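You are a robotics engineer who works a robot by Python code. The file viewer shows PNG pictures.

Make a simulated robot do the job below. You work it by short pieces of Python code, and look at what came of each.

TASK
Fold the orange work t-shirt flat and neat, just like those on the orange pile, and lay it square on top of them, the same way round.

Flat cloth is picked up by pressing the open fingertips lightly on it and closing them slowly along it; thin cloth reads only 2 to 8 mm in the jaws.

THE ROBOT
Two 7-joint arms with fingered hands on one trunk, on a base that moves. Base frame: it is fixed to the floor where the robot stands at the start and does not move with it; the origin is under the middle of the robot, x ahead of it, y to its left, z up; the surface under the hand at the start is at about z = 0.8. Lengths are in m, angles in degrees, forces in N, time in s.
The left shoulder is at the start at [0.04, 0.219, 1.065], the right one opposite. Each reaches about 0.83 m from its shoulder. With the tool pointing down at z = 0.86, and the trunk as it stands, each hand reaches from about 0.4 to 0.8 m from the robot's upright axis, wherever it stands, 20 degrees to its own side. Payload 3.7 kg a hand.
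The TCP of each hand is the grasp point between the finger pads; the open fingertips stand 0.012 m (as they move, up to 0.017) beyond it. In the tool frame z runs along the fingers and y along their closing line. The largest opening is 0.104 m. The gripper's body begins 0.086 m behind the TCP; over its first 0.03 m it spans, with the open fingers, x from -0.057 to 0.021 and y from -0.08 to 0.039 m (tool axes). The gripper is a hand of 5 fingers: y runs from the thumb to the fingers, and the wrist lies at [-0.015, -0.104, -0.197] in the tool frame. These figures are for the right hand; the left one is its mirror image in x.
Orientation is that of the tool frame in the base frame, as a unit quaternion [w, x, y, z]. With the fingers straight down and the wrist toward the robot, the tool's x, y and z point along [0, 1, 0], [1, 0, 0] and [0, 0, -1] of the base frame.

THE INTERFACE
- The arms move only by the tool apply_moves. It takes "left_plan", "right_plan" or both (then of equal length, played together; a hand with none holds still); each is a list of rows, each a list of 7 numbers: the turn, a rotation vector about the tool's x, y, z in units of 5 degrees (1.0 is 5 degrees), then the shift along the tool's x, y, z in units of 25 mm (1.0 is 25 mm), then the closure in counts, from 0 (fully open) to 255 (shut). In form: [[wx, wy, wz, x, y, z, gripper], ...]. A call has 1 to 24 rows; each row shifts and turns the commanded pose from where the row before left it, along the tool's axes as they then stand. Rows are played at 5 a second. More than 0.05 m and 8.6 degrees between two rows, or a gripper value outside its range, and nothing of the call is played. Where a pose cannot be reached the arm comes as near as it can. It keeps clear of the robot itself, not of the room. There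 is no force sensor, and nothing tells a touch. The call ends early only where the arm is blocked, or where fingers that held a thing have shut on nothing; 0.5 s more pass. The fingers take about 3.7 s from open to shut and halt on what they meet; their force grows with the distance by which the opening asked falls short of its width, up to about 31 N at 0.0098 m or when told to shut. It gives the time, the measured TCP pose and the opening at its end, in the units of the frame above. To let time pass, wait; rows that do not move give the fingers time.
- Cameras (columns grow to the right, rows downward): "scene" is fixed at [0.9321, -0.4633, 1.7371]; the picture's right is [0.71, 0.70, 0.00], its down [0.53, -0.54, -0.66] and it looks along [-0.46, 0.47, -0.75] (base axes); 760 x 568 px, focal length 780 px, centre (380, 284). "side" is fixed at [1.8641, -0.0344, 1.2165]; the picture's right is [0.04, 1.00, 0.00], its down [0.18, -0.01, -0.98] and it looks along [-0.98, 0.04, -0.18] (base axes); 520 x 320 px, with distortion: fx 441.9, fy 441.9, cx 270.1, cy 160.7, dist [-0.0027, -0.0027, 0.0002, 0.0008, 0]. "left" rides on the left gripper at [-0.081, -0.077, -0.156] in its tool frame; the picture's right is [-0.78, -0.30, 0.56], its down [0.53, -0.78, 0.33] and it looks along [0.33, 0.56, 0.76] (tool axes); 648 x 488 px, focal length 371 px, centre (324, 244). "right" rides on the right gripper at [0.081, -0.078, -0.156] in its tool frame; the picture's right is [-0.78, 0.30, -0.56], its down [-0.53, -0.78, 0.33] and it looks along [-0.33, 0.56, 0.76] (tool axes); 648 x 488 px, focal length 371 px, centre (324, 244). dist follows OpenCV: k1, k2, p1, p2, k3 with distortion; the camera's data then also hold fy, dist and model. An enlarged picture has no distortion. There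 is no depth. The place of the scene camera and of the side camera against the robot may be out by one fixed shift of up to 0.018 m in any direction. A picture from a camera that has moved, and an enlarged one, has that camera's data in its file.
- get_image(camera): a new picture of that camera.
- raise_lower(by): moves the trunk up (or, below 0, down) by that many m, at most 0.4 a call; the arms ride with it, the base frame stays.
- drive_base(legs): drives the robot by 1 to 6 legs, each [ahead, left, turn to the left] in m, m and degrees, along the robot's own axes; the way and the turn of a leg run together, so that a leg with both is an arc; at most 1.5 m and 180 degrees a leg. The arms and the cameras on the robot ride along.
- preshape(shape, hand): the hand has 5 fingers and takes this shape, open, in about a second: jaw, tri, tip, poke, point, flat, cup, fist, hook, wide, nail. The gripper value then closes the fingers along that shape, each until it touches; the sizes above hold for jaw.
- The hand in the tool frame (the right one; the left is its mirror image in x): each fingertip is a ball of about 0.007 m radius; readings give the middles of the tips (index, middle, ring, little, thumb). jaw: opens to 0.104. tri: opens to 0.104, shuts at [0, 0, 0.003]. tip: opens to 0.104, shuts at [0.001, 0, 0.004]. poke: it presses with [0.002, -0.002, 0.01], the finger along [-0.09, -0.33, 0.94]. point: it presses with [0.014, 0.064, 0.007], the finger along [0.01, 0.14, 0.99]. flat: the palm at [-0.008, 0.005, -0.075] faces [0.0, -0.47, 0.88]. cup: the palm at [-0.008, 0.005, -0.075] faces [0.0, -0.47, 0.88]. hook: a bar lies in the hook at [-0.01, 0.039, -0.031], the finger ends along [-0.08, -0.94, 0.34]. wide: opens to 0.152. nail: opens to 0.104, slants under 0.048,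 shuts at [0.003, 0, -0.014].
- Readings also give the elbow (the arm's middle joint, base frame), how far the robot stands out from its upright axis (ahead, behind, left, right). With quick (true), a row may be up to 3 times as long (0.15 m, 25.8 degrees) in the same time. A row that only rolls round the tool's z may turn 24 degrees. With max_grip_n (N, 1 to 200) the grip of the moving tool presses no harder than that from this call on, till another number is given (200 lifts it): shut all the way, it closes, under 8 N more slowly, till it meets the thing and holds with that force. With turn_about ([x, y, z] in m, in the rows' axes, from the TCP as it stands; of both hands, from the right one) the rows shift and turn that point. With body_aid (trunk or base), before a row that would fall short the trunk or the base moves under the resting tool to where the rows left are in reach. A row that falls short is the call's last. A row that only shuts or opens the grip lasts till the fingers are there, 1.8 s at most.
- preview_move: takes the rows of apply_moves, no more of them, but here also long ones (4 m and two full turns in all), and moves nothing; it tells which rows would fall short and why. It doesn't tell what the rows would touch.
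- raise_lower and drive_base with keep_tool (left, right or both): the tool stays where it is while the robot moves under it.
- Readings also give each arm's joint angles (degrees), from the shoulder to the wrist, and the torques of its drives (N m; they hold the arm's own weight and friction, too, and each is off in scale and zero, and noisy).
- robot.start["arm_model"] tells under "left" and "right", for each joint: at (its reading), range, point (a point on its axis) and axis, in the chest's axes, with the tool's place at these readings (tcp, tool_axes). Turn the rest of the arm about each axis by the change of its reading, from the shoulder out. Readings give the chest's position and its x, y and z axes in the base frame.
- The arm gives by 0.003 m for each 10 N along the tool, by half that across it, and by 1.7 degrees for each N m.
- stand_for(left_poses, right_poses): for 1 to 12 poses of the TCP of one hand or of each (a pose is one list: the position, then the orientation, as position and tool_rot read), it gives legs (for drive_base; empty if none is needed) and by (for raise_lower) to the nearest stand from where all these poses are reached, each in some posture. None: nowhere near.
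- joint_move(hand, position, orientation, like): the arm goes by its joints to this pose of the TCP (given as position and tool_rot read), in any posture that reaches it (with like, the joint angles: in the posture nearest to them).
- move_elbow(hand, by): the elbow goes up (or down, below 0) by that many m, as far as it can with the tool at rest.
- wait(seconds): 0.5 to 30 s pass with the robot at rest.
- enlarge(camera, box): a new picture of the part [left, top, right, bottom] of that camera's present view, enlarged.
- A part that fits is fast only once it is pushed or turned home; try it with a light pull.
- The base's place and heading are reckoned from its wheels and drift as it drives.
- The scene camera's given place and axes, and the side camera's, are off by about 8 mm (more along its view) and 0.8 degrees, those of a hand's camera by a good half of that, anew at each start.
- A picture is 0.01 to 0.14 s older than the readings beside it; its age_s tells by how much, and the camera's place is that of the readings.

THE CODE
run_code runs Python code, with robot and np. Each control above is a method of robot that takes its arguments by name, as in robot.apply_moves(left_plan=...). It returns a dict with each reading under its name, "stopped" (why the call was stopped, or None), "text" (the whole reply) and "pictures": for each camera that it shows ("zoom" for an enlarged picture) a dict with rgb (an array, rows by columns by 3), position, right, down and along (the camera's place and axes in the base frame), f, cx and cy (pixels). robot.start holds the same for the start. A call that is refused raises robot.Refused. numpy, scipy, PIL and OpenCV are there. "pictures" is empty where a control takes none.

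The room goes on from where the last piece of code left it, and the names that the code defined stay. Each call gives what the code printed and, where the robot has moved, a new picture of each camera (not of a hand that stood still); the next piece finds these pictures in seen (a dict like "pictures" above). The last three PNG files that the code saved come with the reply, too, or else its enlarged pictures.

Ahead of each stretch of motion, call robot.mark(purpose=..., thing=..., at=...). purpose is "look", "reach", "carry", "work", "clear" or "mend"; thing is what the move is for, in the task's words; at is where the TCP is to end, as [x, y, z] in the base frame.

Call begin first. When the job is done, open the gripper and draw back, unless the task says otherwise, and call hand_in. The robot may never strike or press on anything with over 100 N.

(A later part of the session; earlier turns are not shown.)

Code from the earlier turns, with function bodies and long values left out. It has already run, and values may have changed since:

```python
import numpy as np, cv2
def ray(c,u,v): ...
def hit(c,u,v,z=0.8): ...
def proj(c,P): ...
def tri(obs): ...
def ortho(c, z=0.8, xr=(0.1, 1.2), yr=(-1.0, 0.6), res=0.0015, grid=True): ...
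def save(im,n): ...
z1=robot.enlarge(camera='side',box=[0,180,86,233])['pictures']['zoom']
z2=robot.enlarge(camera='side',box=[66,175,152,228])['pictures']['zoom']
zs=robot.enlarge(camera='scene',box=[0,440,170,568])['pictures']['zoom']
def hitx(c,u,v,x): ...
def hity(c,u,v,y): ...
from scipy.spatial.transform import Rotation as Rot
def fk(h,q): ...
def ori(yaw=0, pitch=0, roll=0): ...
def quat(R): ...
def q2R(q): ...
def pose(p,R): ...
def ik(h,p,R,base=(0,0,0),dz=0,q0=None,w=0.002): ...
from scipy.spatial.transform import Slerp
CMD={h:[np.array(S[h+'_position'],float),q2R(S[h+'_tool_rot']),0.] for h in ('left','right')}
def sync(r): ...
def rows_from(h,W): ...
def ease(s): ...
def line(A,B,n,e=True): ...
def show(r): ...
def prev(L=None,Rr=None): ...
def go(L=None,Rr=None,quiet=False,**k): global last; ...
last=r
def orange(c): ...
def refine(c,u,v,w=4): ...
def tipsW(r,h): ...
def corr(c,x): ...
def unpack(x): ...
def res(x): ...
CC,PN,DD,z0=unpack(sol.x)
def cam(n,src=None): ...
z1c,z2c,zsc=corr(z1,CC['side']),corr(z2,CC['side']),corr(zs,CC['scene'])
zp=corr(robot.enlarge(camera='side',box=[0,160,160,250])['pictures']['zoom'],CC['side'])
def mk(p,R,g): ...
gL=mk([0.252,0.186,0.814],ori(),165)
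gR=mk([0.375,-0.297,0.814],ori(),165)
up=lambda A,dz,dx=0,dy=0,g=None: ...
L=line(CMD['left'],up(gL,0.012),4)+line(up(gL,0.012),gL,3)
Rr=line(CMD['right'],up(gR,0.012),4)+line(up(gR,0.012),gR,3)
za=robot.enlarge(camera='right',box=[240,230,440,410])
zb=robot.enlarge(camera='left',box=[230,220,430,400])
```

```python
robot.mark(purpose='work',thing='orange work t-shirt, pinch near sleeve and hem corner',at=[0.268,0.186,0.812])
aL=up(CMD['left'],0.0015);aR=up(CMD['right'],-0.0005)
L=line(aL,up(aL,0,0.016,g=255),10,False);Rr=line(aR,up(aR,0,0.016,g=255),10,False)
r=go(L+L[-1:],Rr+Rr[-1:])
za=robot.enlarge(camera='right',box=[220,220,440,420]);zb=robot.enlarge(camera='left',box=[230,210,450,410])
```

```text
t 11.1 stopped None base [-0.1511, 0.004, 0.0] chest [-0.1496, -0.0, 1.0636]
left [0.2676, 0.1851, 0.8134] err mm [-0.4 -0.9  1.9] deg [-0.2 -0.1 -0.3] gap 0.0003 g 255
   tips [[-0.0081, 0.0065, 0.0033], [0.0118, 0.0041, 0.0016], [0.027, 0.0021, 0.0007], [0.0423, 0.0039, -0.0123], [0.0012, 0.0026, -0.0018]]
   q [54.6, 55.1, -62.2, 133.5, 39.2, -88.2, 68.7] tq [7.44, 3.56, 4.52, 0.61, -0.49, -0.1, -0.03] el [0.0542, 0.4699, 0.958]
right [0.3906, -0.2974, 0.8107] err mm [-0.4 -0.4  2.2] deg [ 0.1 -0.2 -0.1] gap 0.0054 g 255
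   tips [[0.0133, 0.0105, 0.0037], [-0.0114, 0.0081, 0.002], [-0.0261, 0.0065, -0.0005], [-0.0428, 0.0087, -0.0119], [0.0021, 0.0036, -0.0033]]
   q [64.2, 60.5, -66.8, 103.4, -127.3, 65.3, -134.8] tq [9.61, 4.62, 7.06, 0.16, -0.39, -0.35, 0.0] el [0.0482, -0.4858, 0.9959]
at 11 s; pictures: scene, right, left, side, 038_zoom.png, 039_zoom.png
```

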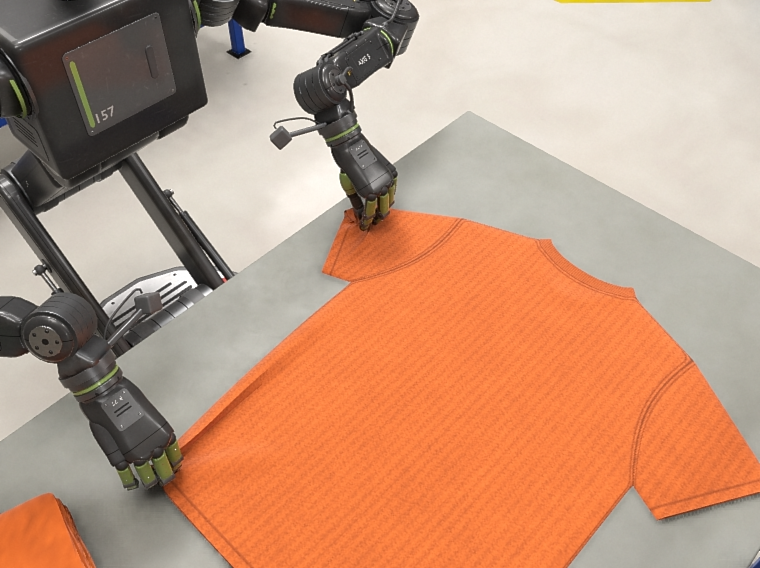

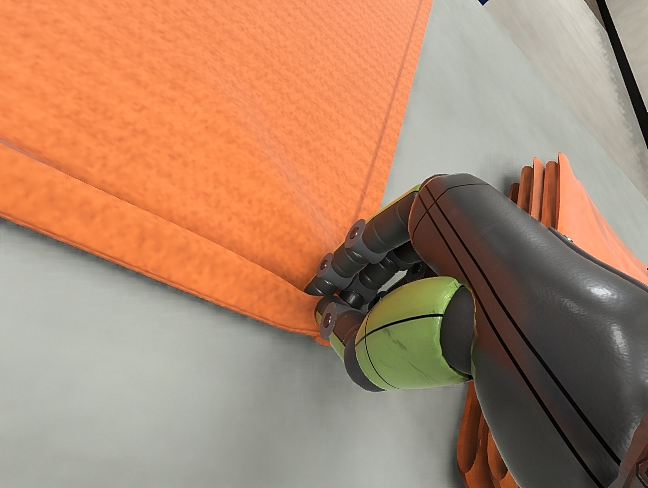

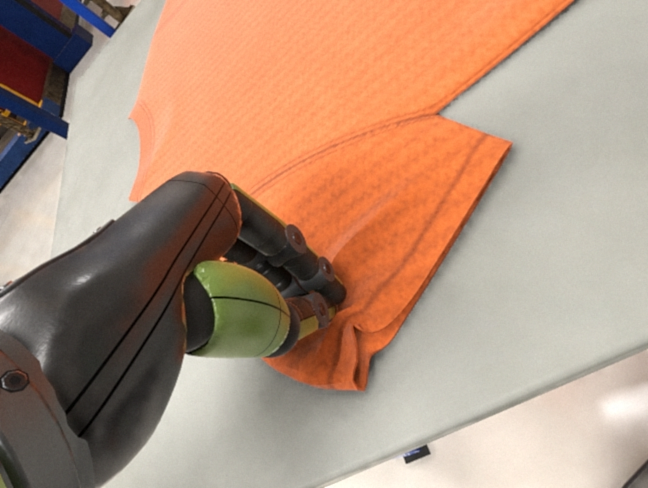

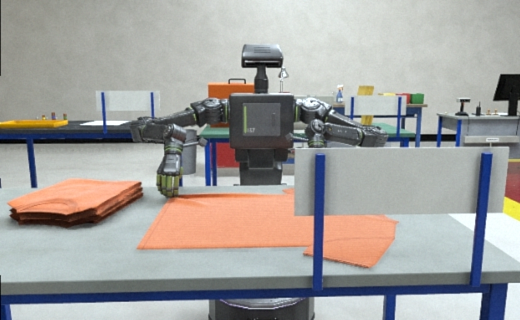

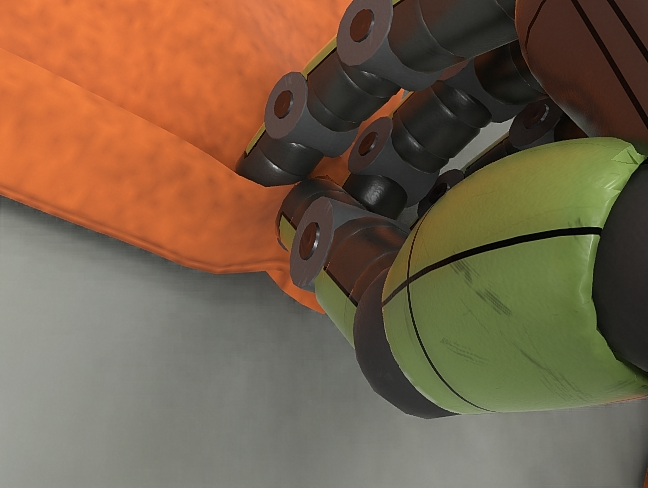

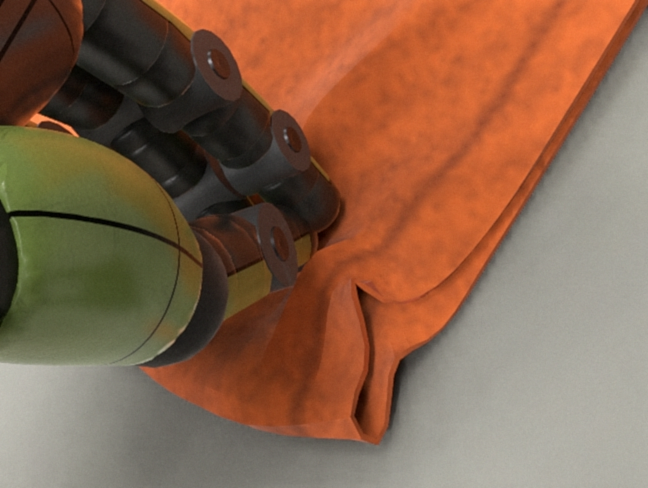

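```python
robot.mark(purpose='work',thing='orange work t-shirt, fold the near side in',at=[0.272,0.186,0.84])
r=go(line(CMD['left'],up(CMD['left'],0.028,0.003),3),line(CMD['right'],up(CMD['right'],0.022,0.003),3))
za=robot.enlarge(camera='right',box=[220,220,440,420]);zb=robot.enlarge(camera='left',box=[230,210,450,410]);zc=robot.enlarge(camera='scene',box=[300,160,440,290])
```

```text
t 12.7 stopped None base [-0.1511, 0.004, 0.0] chest [-0.149, 0.0002, 1.0636]
left [0.2705, 0.1859, 0.84] err mm [-0.5 -0.1  0.5] deg [-0.2 -0.  -0.3] gap 0.0 g 255
   tips [[-0.0071, 0.0054, 0.0047], [0.0127, 0.0023, 0.004], [0.0268, 0.0019, -0.0001], [0.0425, 0.0041, -0.012], [0.0017, 0.0023, 0.0001]]
   q [58.0, 54.6, -59.6, 133.8, 44.0, -91.5, 67.6] tq [10.29, 4.2, 6.42, 1.0, -0.77, 0.31, 0.02] el [0.0619, 0.4681, 0.9678]
right [0.3937, -0.2962, 0.8309] err mm [-0.3  0.8  0.4] deg [ 0.2  0.  -0.2] gap 0.0037 g 255
   tips [[0.0077, 0.0118, 0.0052], [-0.012, 0.0085, 0.0027], [-0.0272, 0.0037, 0.0004], [-0.0427, 0.0053, -0.0117], [-0.0007, 0.0038, -0.0035]]
   q [66.6, 60.1, -65.8, 103.3, -125.2, 68.0, -136.0] tq [11.47, 5.06, 9.01, 0.2, -0.71, -0.56, 0.04] el [0.053, -0.4842, 1.002]
at 13 s; pictures: scene, right, left, side, 042_zoom.png, 043_zoom.png, 044_zoom.png
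```

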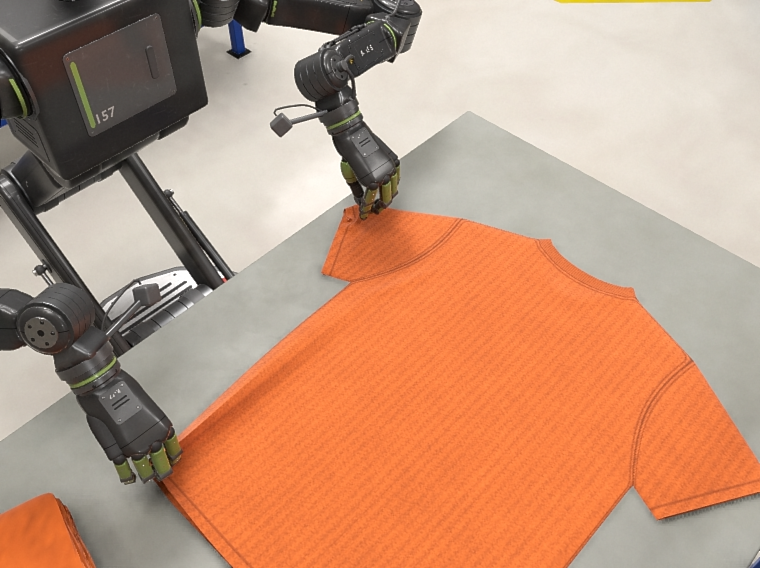

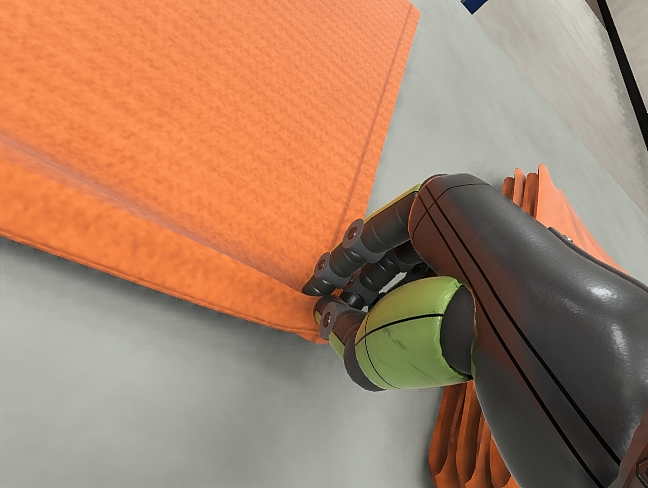

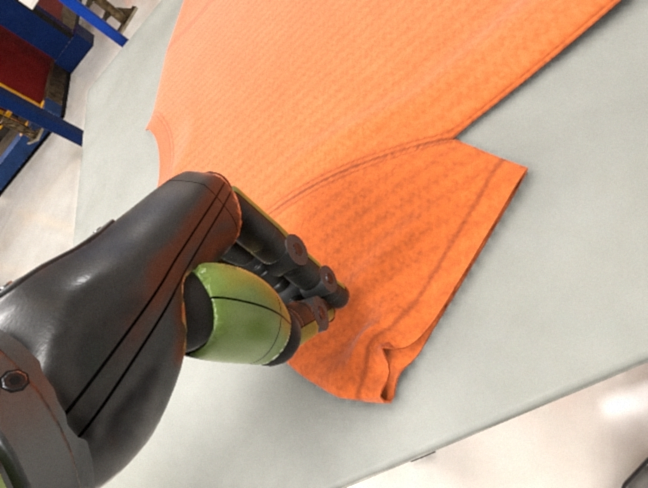

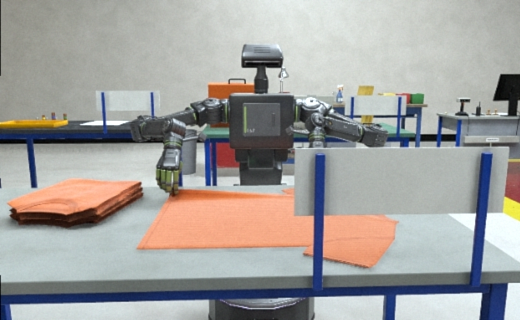

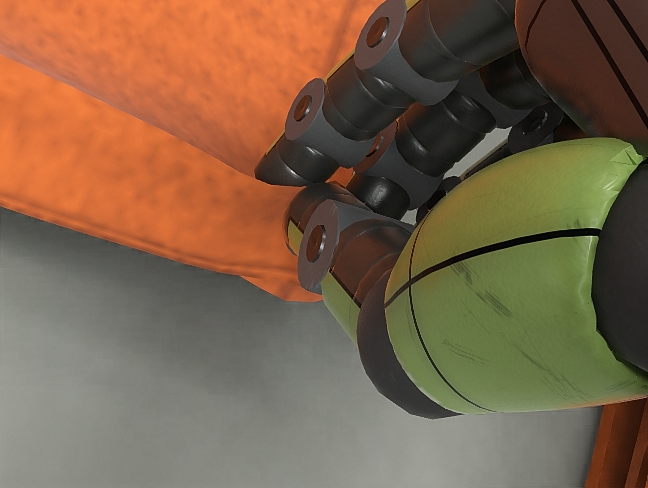

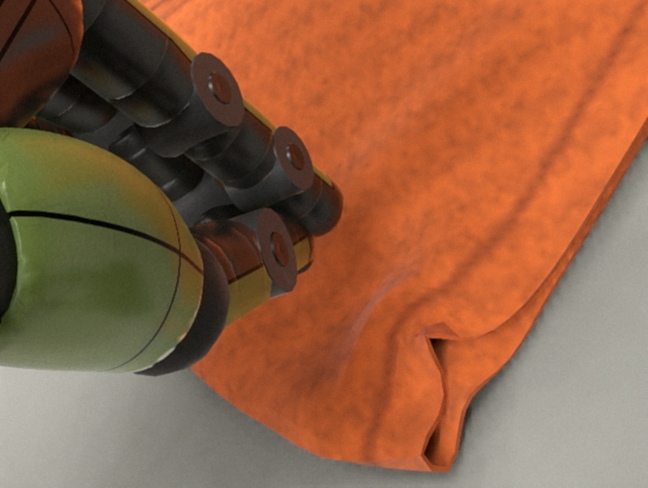

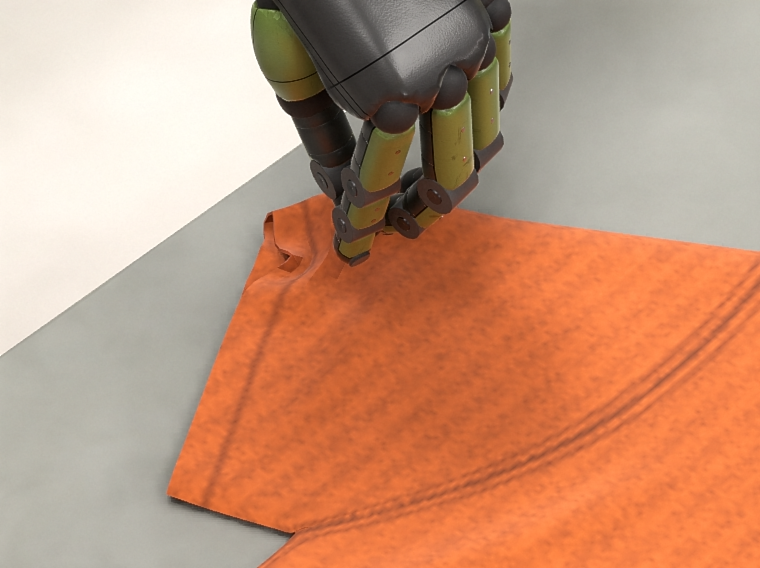

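```python
cl=cam('left');print('tip',hit(cl,391,403,0.803),'low',hit(cl,527,168,0.803))
robot.mark(purpose='mend',thing='orange work t-shirt, near sleeve',at=[0.275,0.194,0.812])
gL=mk([0.2595,0.194,0.8115],ori(0,2),110)
L=line(CMD['left'],up(gL,0.018),9,False)+line(up(gL,0.018),up(gL,0.003),2)+line(up(gL,0.003),gL,2)
r=go(L)
za=robot.enlarge(camera='left',box=[230,210,450,430])
L=line(gL,up(gL,0,0.019,g=200),10,False)
r=go(L)
zb=robot.enlarge(camera='left',box=[230,210,450,430]);zc=robot.enlarge(camera='scene',box=[315,175,405,245])
```

```text
tip [0.22222723 0.1861806  0.803     ] low [0.29685632 0.06514776 0.803     ]
t 16.2 stopped None base [-0.1511, 0.004, 0.0] chest [-0.1495, 0.0, 1.0636]
left [0.2589, 0.1939, 0.8141] err mm [-0.6 -0.1  2.6] deg [-0.1  0.3 -0.2] gap 0.0575 g 110
   tips [[-0.0062, 0.0359, 0.0043], [0.0111, 0.0365, 0.0035], [0.0265, 0.0371, 0.0003], [0.0425, 0.0392, -0.0125], [-0.0003, -0.0382, 0.0035]]
   q [52.7, 57.8, -61.5, 136.4, 37.2, -87.3, 69.3] tq [7.13, 3.45, 4.22, 1.25, -0.58, -0.01, 0.09] el [0.041, 0.4791, 0.9601]
right [0.3934, -0.2965, 0.8308] err mm [-0.6  0.5  0.3] deg [ 0.2  0.  -0.2] gap 0.0037 g 255
   tips [[0.0077, 0.0118, 0.0052], [-0.012, 0.0085, 0.0027], [-0.0272, 0.0037, 0.0004], [-0.0427, 0.0053, -0.0117], [-0.0007, 0.0038, -0.0035]]
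   q [66.5, 60.1, -65.9, 103.2, -125.2, 68.0, -136.1] tq [11.33, 4.47, 8.82, 0.0, -0.67, -0.66, -0.03] el [0.053, -0.4842, 1.002]
t 18.8 stopped None base [-0.1511, 0.004, 0.0] chest [-0.1495, 0.0001, 1.0636]
left [0.2776, 0.1936, 0.8128] err mm [-0.9 -0.4  1.3] deg [ 0.   0.4 -0.3] gap 0.019 g 200
   tips [[-0.0057, 0.0133, 0.0023], [0.0116, 0.0154, 0.0024], [0.0271, 0.0139, 0.0011], [0.0431, 0.0162, -0.0117], [-0.0017, -0.0022, -0.0015]]
   q [53.4, 56.2, -61.3, 132.5, 37.7, -86.1, 67.1] tq [8.43, 4.17, 5.2, 1.05, -0.5, 0.12, 0.03] el [0.0479, 0.4731, 0.958]
right [0.3934, -0.2965, 0.8308] err mm [-0.6  0.5  0.3] deg [ 0.2  0.  -0.2] gap 0.0037 g 255
   tips [[0.0077, 0.0118, 0.0052], [-0.012, 0.0085, 0.0027], [-0.0272, 0.0037, 0.0004], [-0.0427, 0.0053, -0.0117], [-0.0007, 0.0038, -0.0035]]
   q [66.5, 60.1, -65.9, 103.2, -125.2, 68.0, -136.1] tq [11.46, 4.74, 8.8, -0.12, -0.67, -0.62, 0.01] el [0.053, -0.4842, 1.002]
at 19 s; pictures: scene, left, side, 047_zoom.png, 049_zoom.png, 050_zoom.png
```

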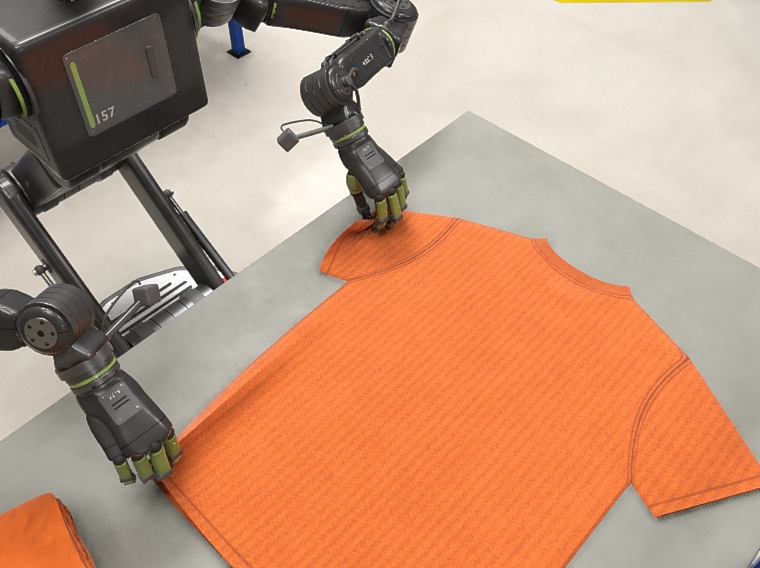

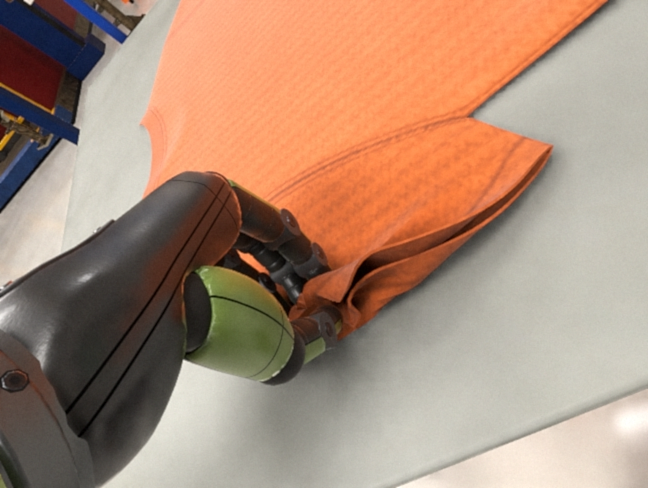

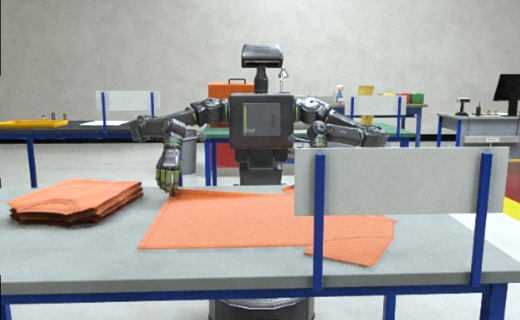

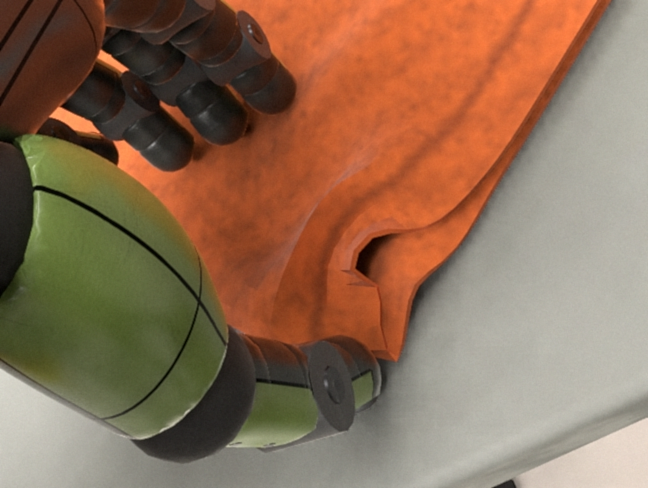

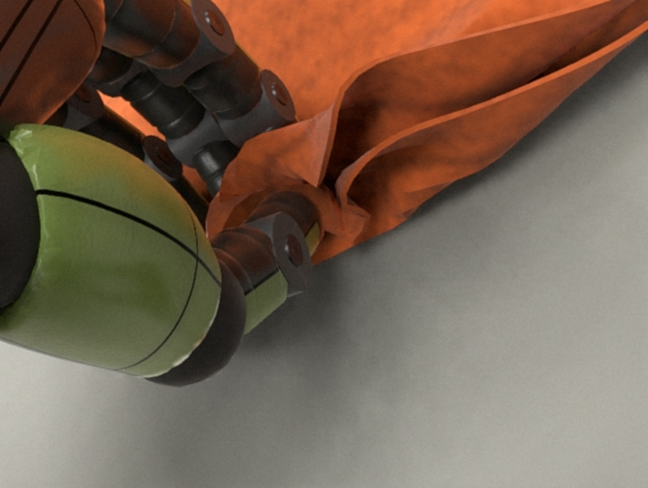

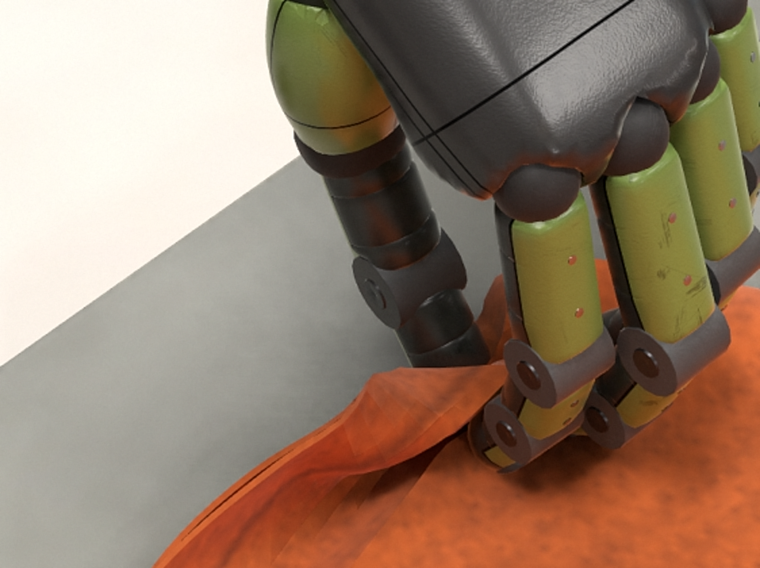

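```python
A=CMD['left']
L=line(A,up(A,0,0.003,g=255),5,False);L+=L[-1:]+line(L[-1],up(L[-1],0.035,0.003),3)
r=go(L)
zb=robot.enlarge(camera='left',box=[230,210,450,430])
save(ortho(cam('scene'),z=0.803,xr=(0.1,1.05),yr=(-0.55,0.55),res=0.001),'o1.png')
```

```text
t 21.7 stopped None base [-0.1511, 0.004, 0.0] chest [-0.149, 0.0001, 1.0634]
left [0.2839, 0.1941, 0.8465] err mm [-0.6  0.1  0. ] deg [ 0.2  0.2 -0.2] gap 0.0031 g 255
   tips [[-0.0099, 0.0094, 0.0044], [0.011, 0.0125, 0.004], [0.0271, 0.0046, 0.0009], [0.0429, 0.007, -0.0128], [0.0016, 0.0024, -0.0019]]
   q [58.9, 55.7, -59.5, 132.3, 43.6, -89.4, 66.0] tq [9.97, 3.33, 6.61, 0.45, -0.74, 0.21, 0.01] el [0.06, 0.4718, 0.9732]
right [0.3935, -0.2965, 0.8308] err mm [-0.5  0.5  0.3] deg [ 0.2  0.  -0.2] gap 0.0037 g 255
   tips [[0.0077, 0.0118, 0.0052], [-0.012, 0.0085, 0.0027], [-0.0272, 0.0037, 0.0004], [-0.0427, 0.0053, -0.0117], [-0.0007, 0.0038, -0.0035]]
   q [66.6, 60.1, -65.9, 103.3, -125.2, 68.0, -136.0] tq [11.3, 5.23, 8.85, -0.01, -0.63, -0.63, -0.01] el [0.052, -0.485, 1.002]
at 22 s; pictures: scene, left, side, o1.png
```

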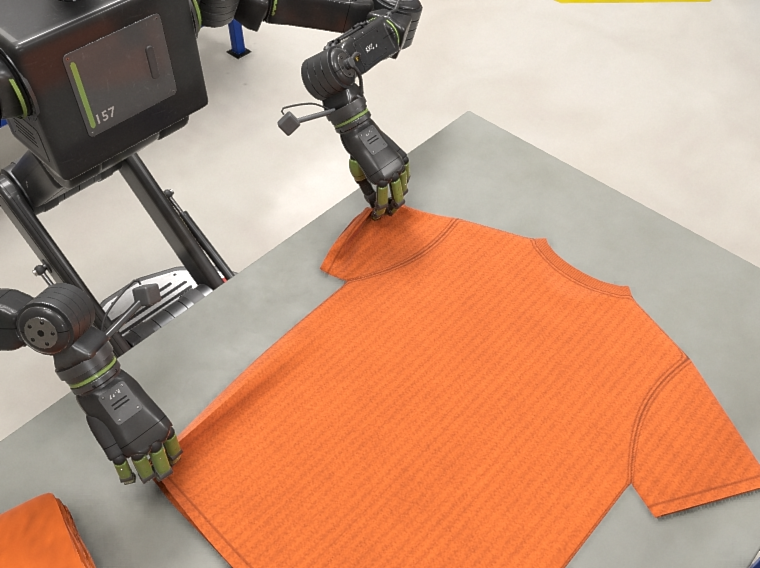

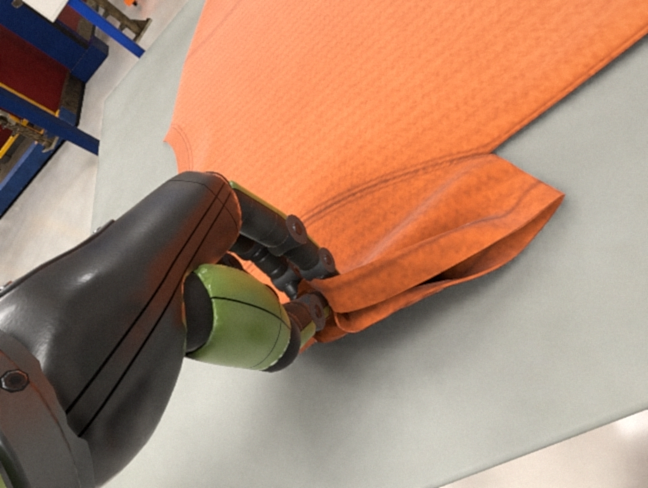

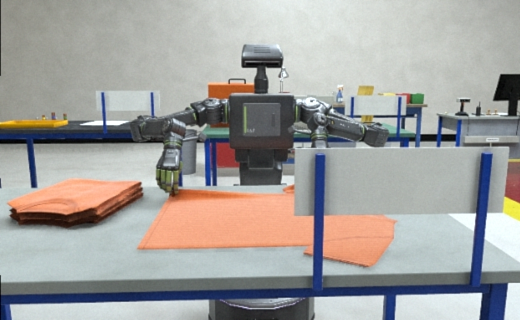

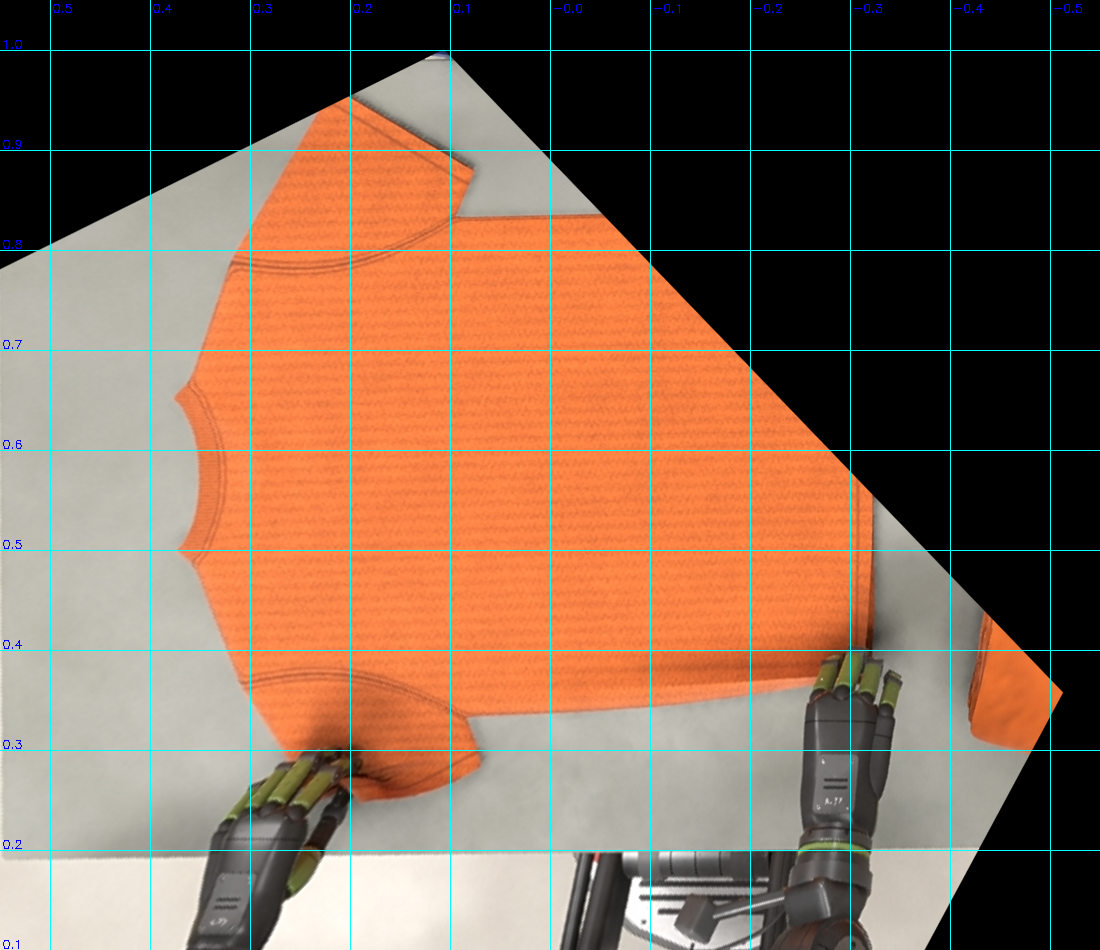

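```python
def arc(A,B,h,n,th0=0.,th1=np.pi):
    # half ellipse from A to B, h above the straight line
    sl=Slerp([0,1],Rot.from_matrix([A[1],B[1]]));out=[]
    for i in range(1,n+1):
        t=i/n;t=0.6*t+0.4*ease(t);th=np.pi*t;s=(1-np.cos(th))/2;s=0.75*s+0.25*t
        out.append((np.array(A[0])*(1-s)+np.array(B[0])*s+[0,0,h*np.sin(th)],sl(s).as_matrix(),A[2]))
    return out
robot.mark(purpose='work',thing='orange work t-shirt, fold the near side in',at=[0.575,0.2,0.85])
L=arc(CMD['left'],mk([0.575,0.200,0.85],ori(0,3),255),0.088,20)
Rr=arc(CMD['right'],mk([0.495,-0.297,0.838],ori(0,-8),255),0.03,20)
prev(L,Rr)
```

```text
every row is in reach
left fingertips at the last pose, as now bent (base frame): [[0.584, 0.191, 0.846], [0.587, 0.211, 0.847], [0.58, 0.227, 0.849], [0.581, 0.243, 0.862], [0.577, 0.202, 0.852]]
right fingertips at the last pose, as now bent (base frame): [[0.506, -0.29, 0.832], [0.503, -0.309, 0.834], [0.499, -0.324, 0.838], [0.502, -0.34, 0.849], [0.499, -0.298, 0.841]]
at 22 s; pictures: scene, side
```

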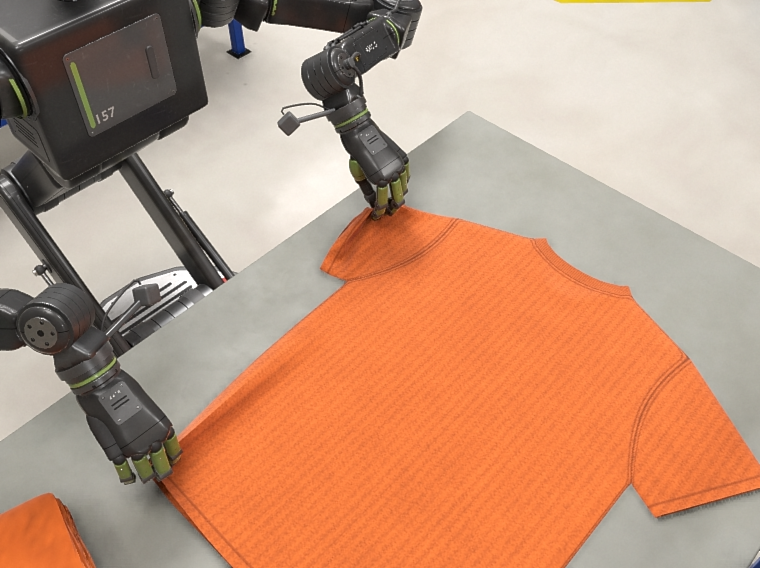

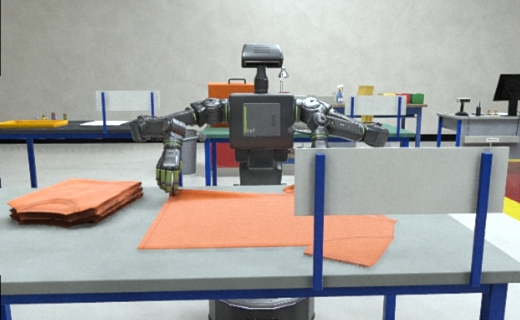

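```python
r=go(L,Rr)
save(ortho(cam('scene'),z=0.806,xr=(0.2,1.0),yr=(-0.5,0.5),res=0.001),'o1.png')
```

```text
t 27.0 stopped None base [-0.1511, 0.004, 0.0] chest [-0.1473, -0.0001, 1.0633]
left [0.5754, 0.1996, 0.85] err mm [ 0.4 -0.4  0. ] deg [0.1 0.2 0. ] gap 0.0034 g 255
   tips [[-0.0068, 0.0097, 0.0036], [0.0119, 0.0113, 0.0045], [0.0272, 0.0053, -0.0005], [0.0429, 0.007, -0.0128], [0.0044, 0.0016, -0.0019]]
   q [76.0, 20.5, -59.3, 50.2, 46.3, -63.8, 26.1] tq [17.51, 1.39, 5.39, 2.94, -0.5, 0.79, 0.04] el [0.1862, 0.3141, 1.0001]
right [0.4947, -0.2973, 0.8379] err mm [-0.3 -0.3 -0.1] deg [0.2 0.1 0.1] gap 0.0037 g 255
   tips [[0.0077, 0.0118, 0.0052], [-0.012, 0.0085, 0.0027], [-0.0272, 0.0037, 0.0004], [-0.0427, 0.0053, -0.0117], [-0.0007, 0.0038, -0.0035]]
   q [76.5, 39.5, -66.7, 65.5, -116.8, 71.8, -156.5] tq [15.53, 2.51, 7.27, 0.73, -0.4, -0.68, 0.04] el [0.141, -0.4061, 1.0122]
at 27 s; pictures: scene, right, left, side, o1.png
```

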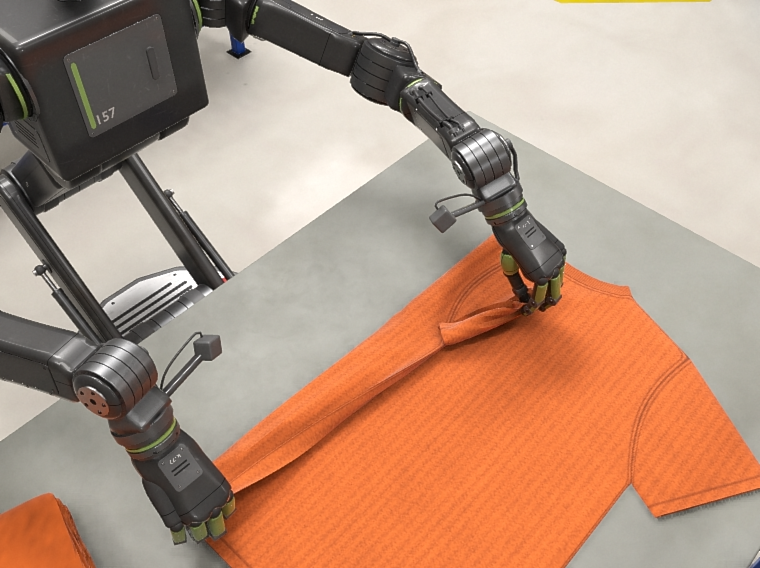

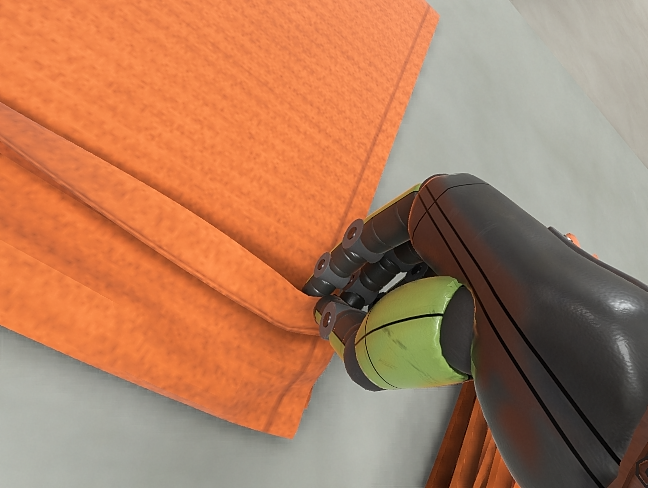

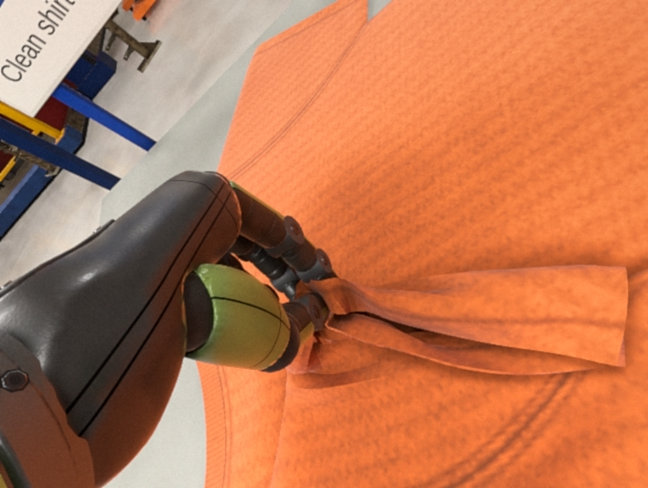

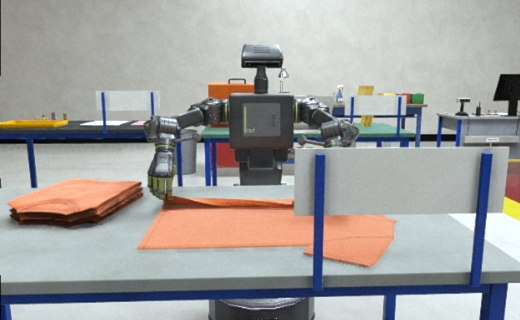

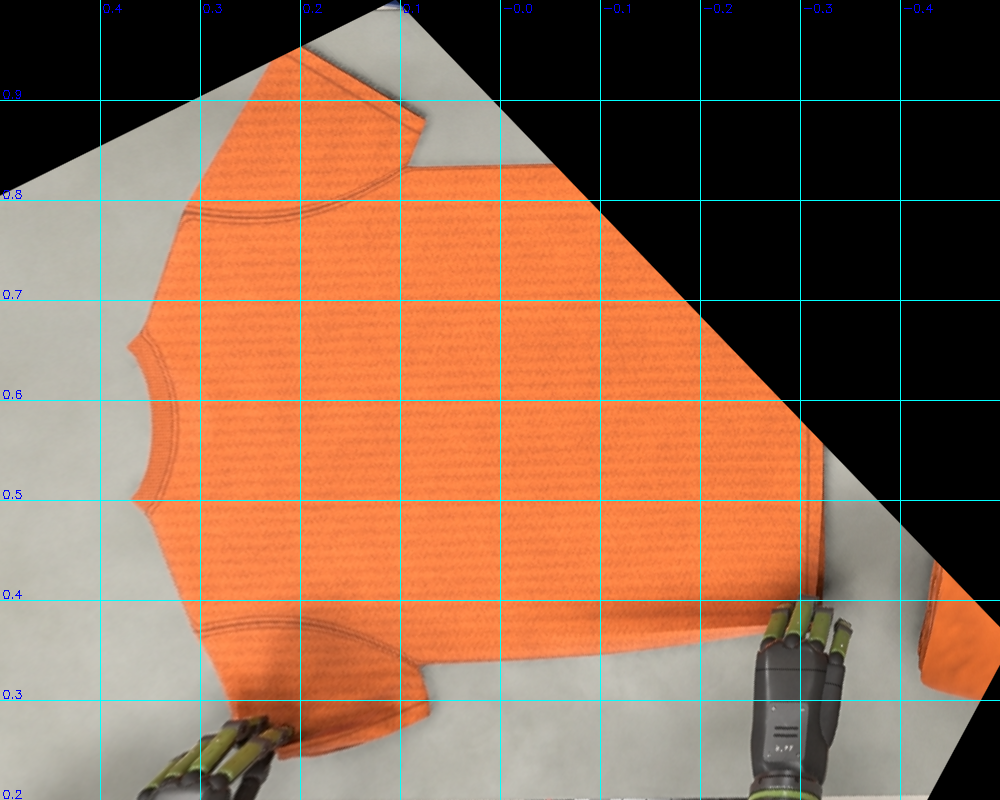

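```python
def cur(n): return corr(robot.get_image(camera=n)['pictures'][n],CC[n])
def zoom(n,box): return corr(robot.enlarge(camera=n,box=box)['pictures']['zoom'],CC[n])
save(ortho(cur('scene'),z=0.808,xr=(0.3,0.9),yr=(-0.45,0.45),res=0.0008),'o1.png')
save(ortho(cur('right'),z=0.808,xr=(0.3,0.9),yr=(-0.45,0.1),res=0.0008),'o2.png')
z=zoom('scene',[400,220,600,370]);save(z['rgb'],'z0.png')
```

```text
at 27 s; pictures: o1.png, o2.png, z0.png
```

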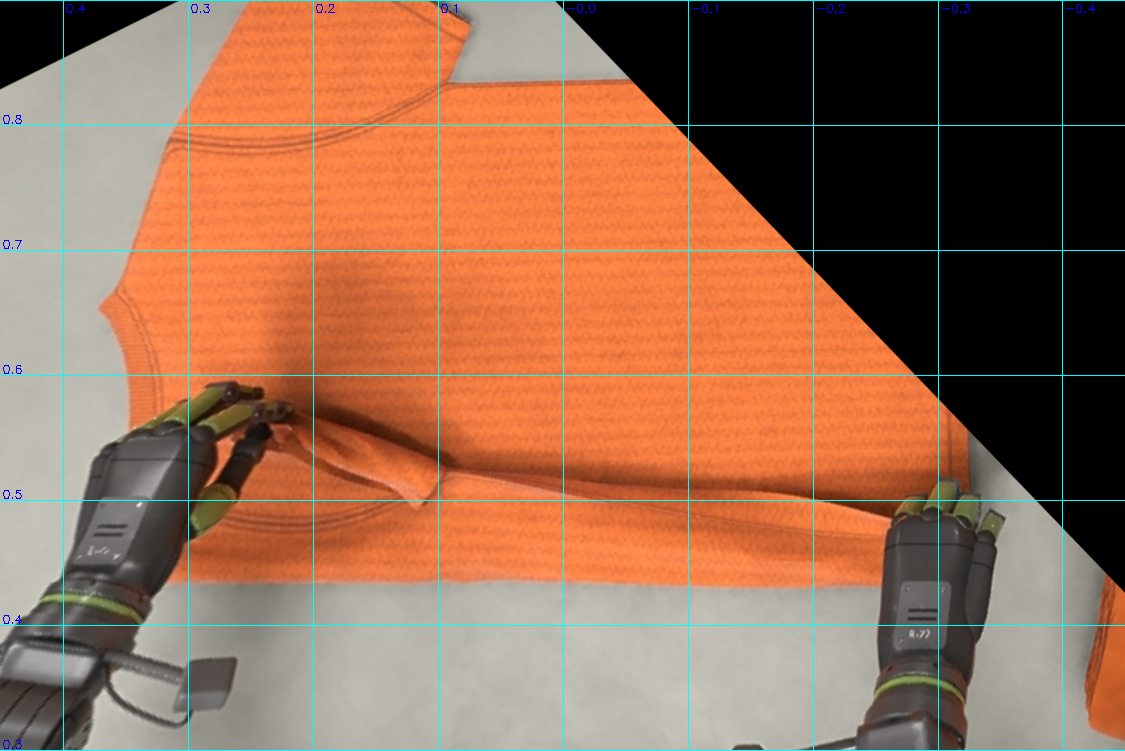

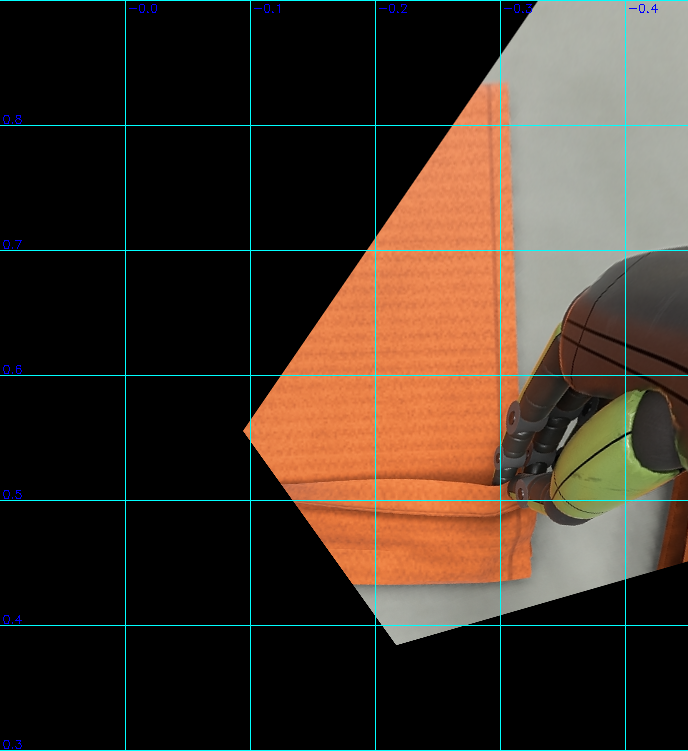

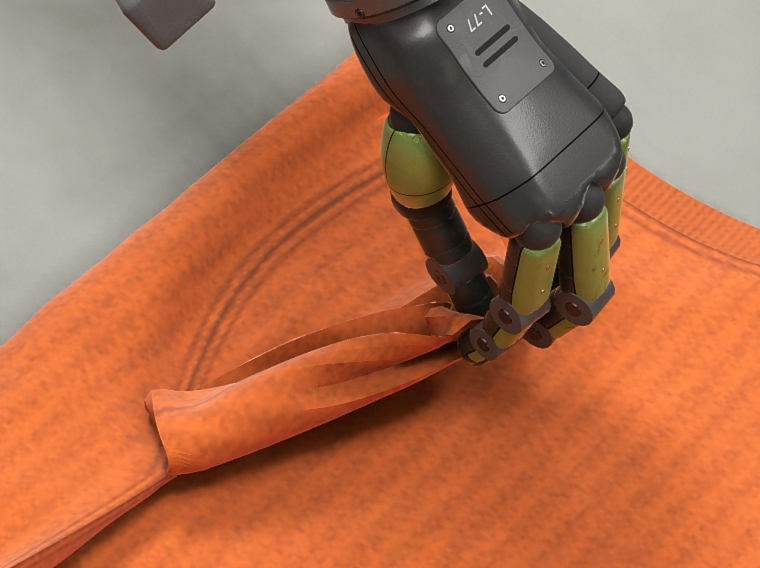

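```python
L=line(CMD['left'],mk([0.587,0.200,0.830],ori(0,3),255),6)
Rr=line(CMD['right'],mk([0.528,-0.297,0.829],ori(0,-3),255),6)
r=go(L,Rr,quiet=True)
c=cur('right');save(ortho(c,z=0.808,xr=(0.3,0.9),yr=(-0.45,0.1),res=0.0008),'o2.png')
save(ortho(cur('scene'),z=0.808,xr=(0.3,0.9),yr=(-0.45,0.45),res=0.0008),'o1.png')
show(r)
```

```text
t 28.8 stopped None base [-0.1511, 0.004, 0.0] chest [-0.1472, -0.0001, 1.0633]
left [0.5874, 0.2, 0.8295] err mm [ 0.4  0.  -0.5] deg [0.1 0.2 0. ] gap 0.0034 g 255
   tips [[-0.0068, 0.0097, 0.0036], [0.0119, 0.0113, 0.0045], [0.0272, 0.0053, -0.0005], [0.0429, 0.007, -0.0128], [0.0044, 0.0016, -0.0019]]
   q [75.7, 17.4, -59.2, 43.0, 46.4, -59.7, 23.2] tq [18.78, 0.25, 4.95, 2.56, -0.29, 1.01, 0.0] el [0.19, 0.2981, 0.998]
right [0.5275, -0.2971, 0.8292] err mm [-0.5 -0.1  0.2] deg [0.2 0.1 0.2] gap 0.0037 g 255
   tips [[0.0077, 0.0118, 0.0052], [-0.012, 0.0085, 0.0027], [-0.0272, 0.0037, 0.0004], [-0.0427, 0.0053, -0.0117], [-0.0007, 0.0038, -0.0035]]
   q [75.9, 36.5, -66.8, 59.4, -119.1, 64.5, -158.5] tq [15.64, 3.38, 6.87, 0.81, -0.48, -0.8, 0.04] el [0.1501, -0.3921, 1.007]
at 29 s; pictures: scene, right, left, side, o2.png, o1.png
```

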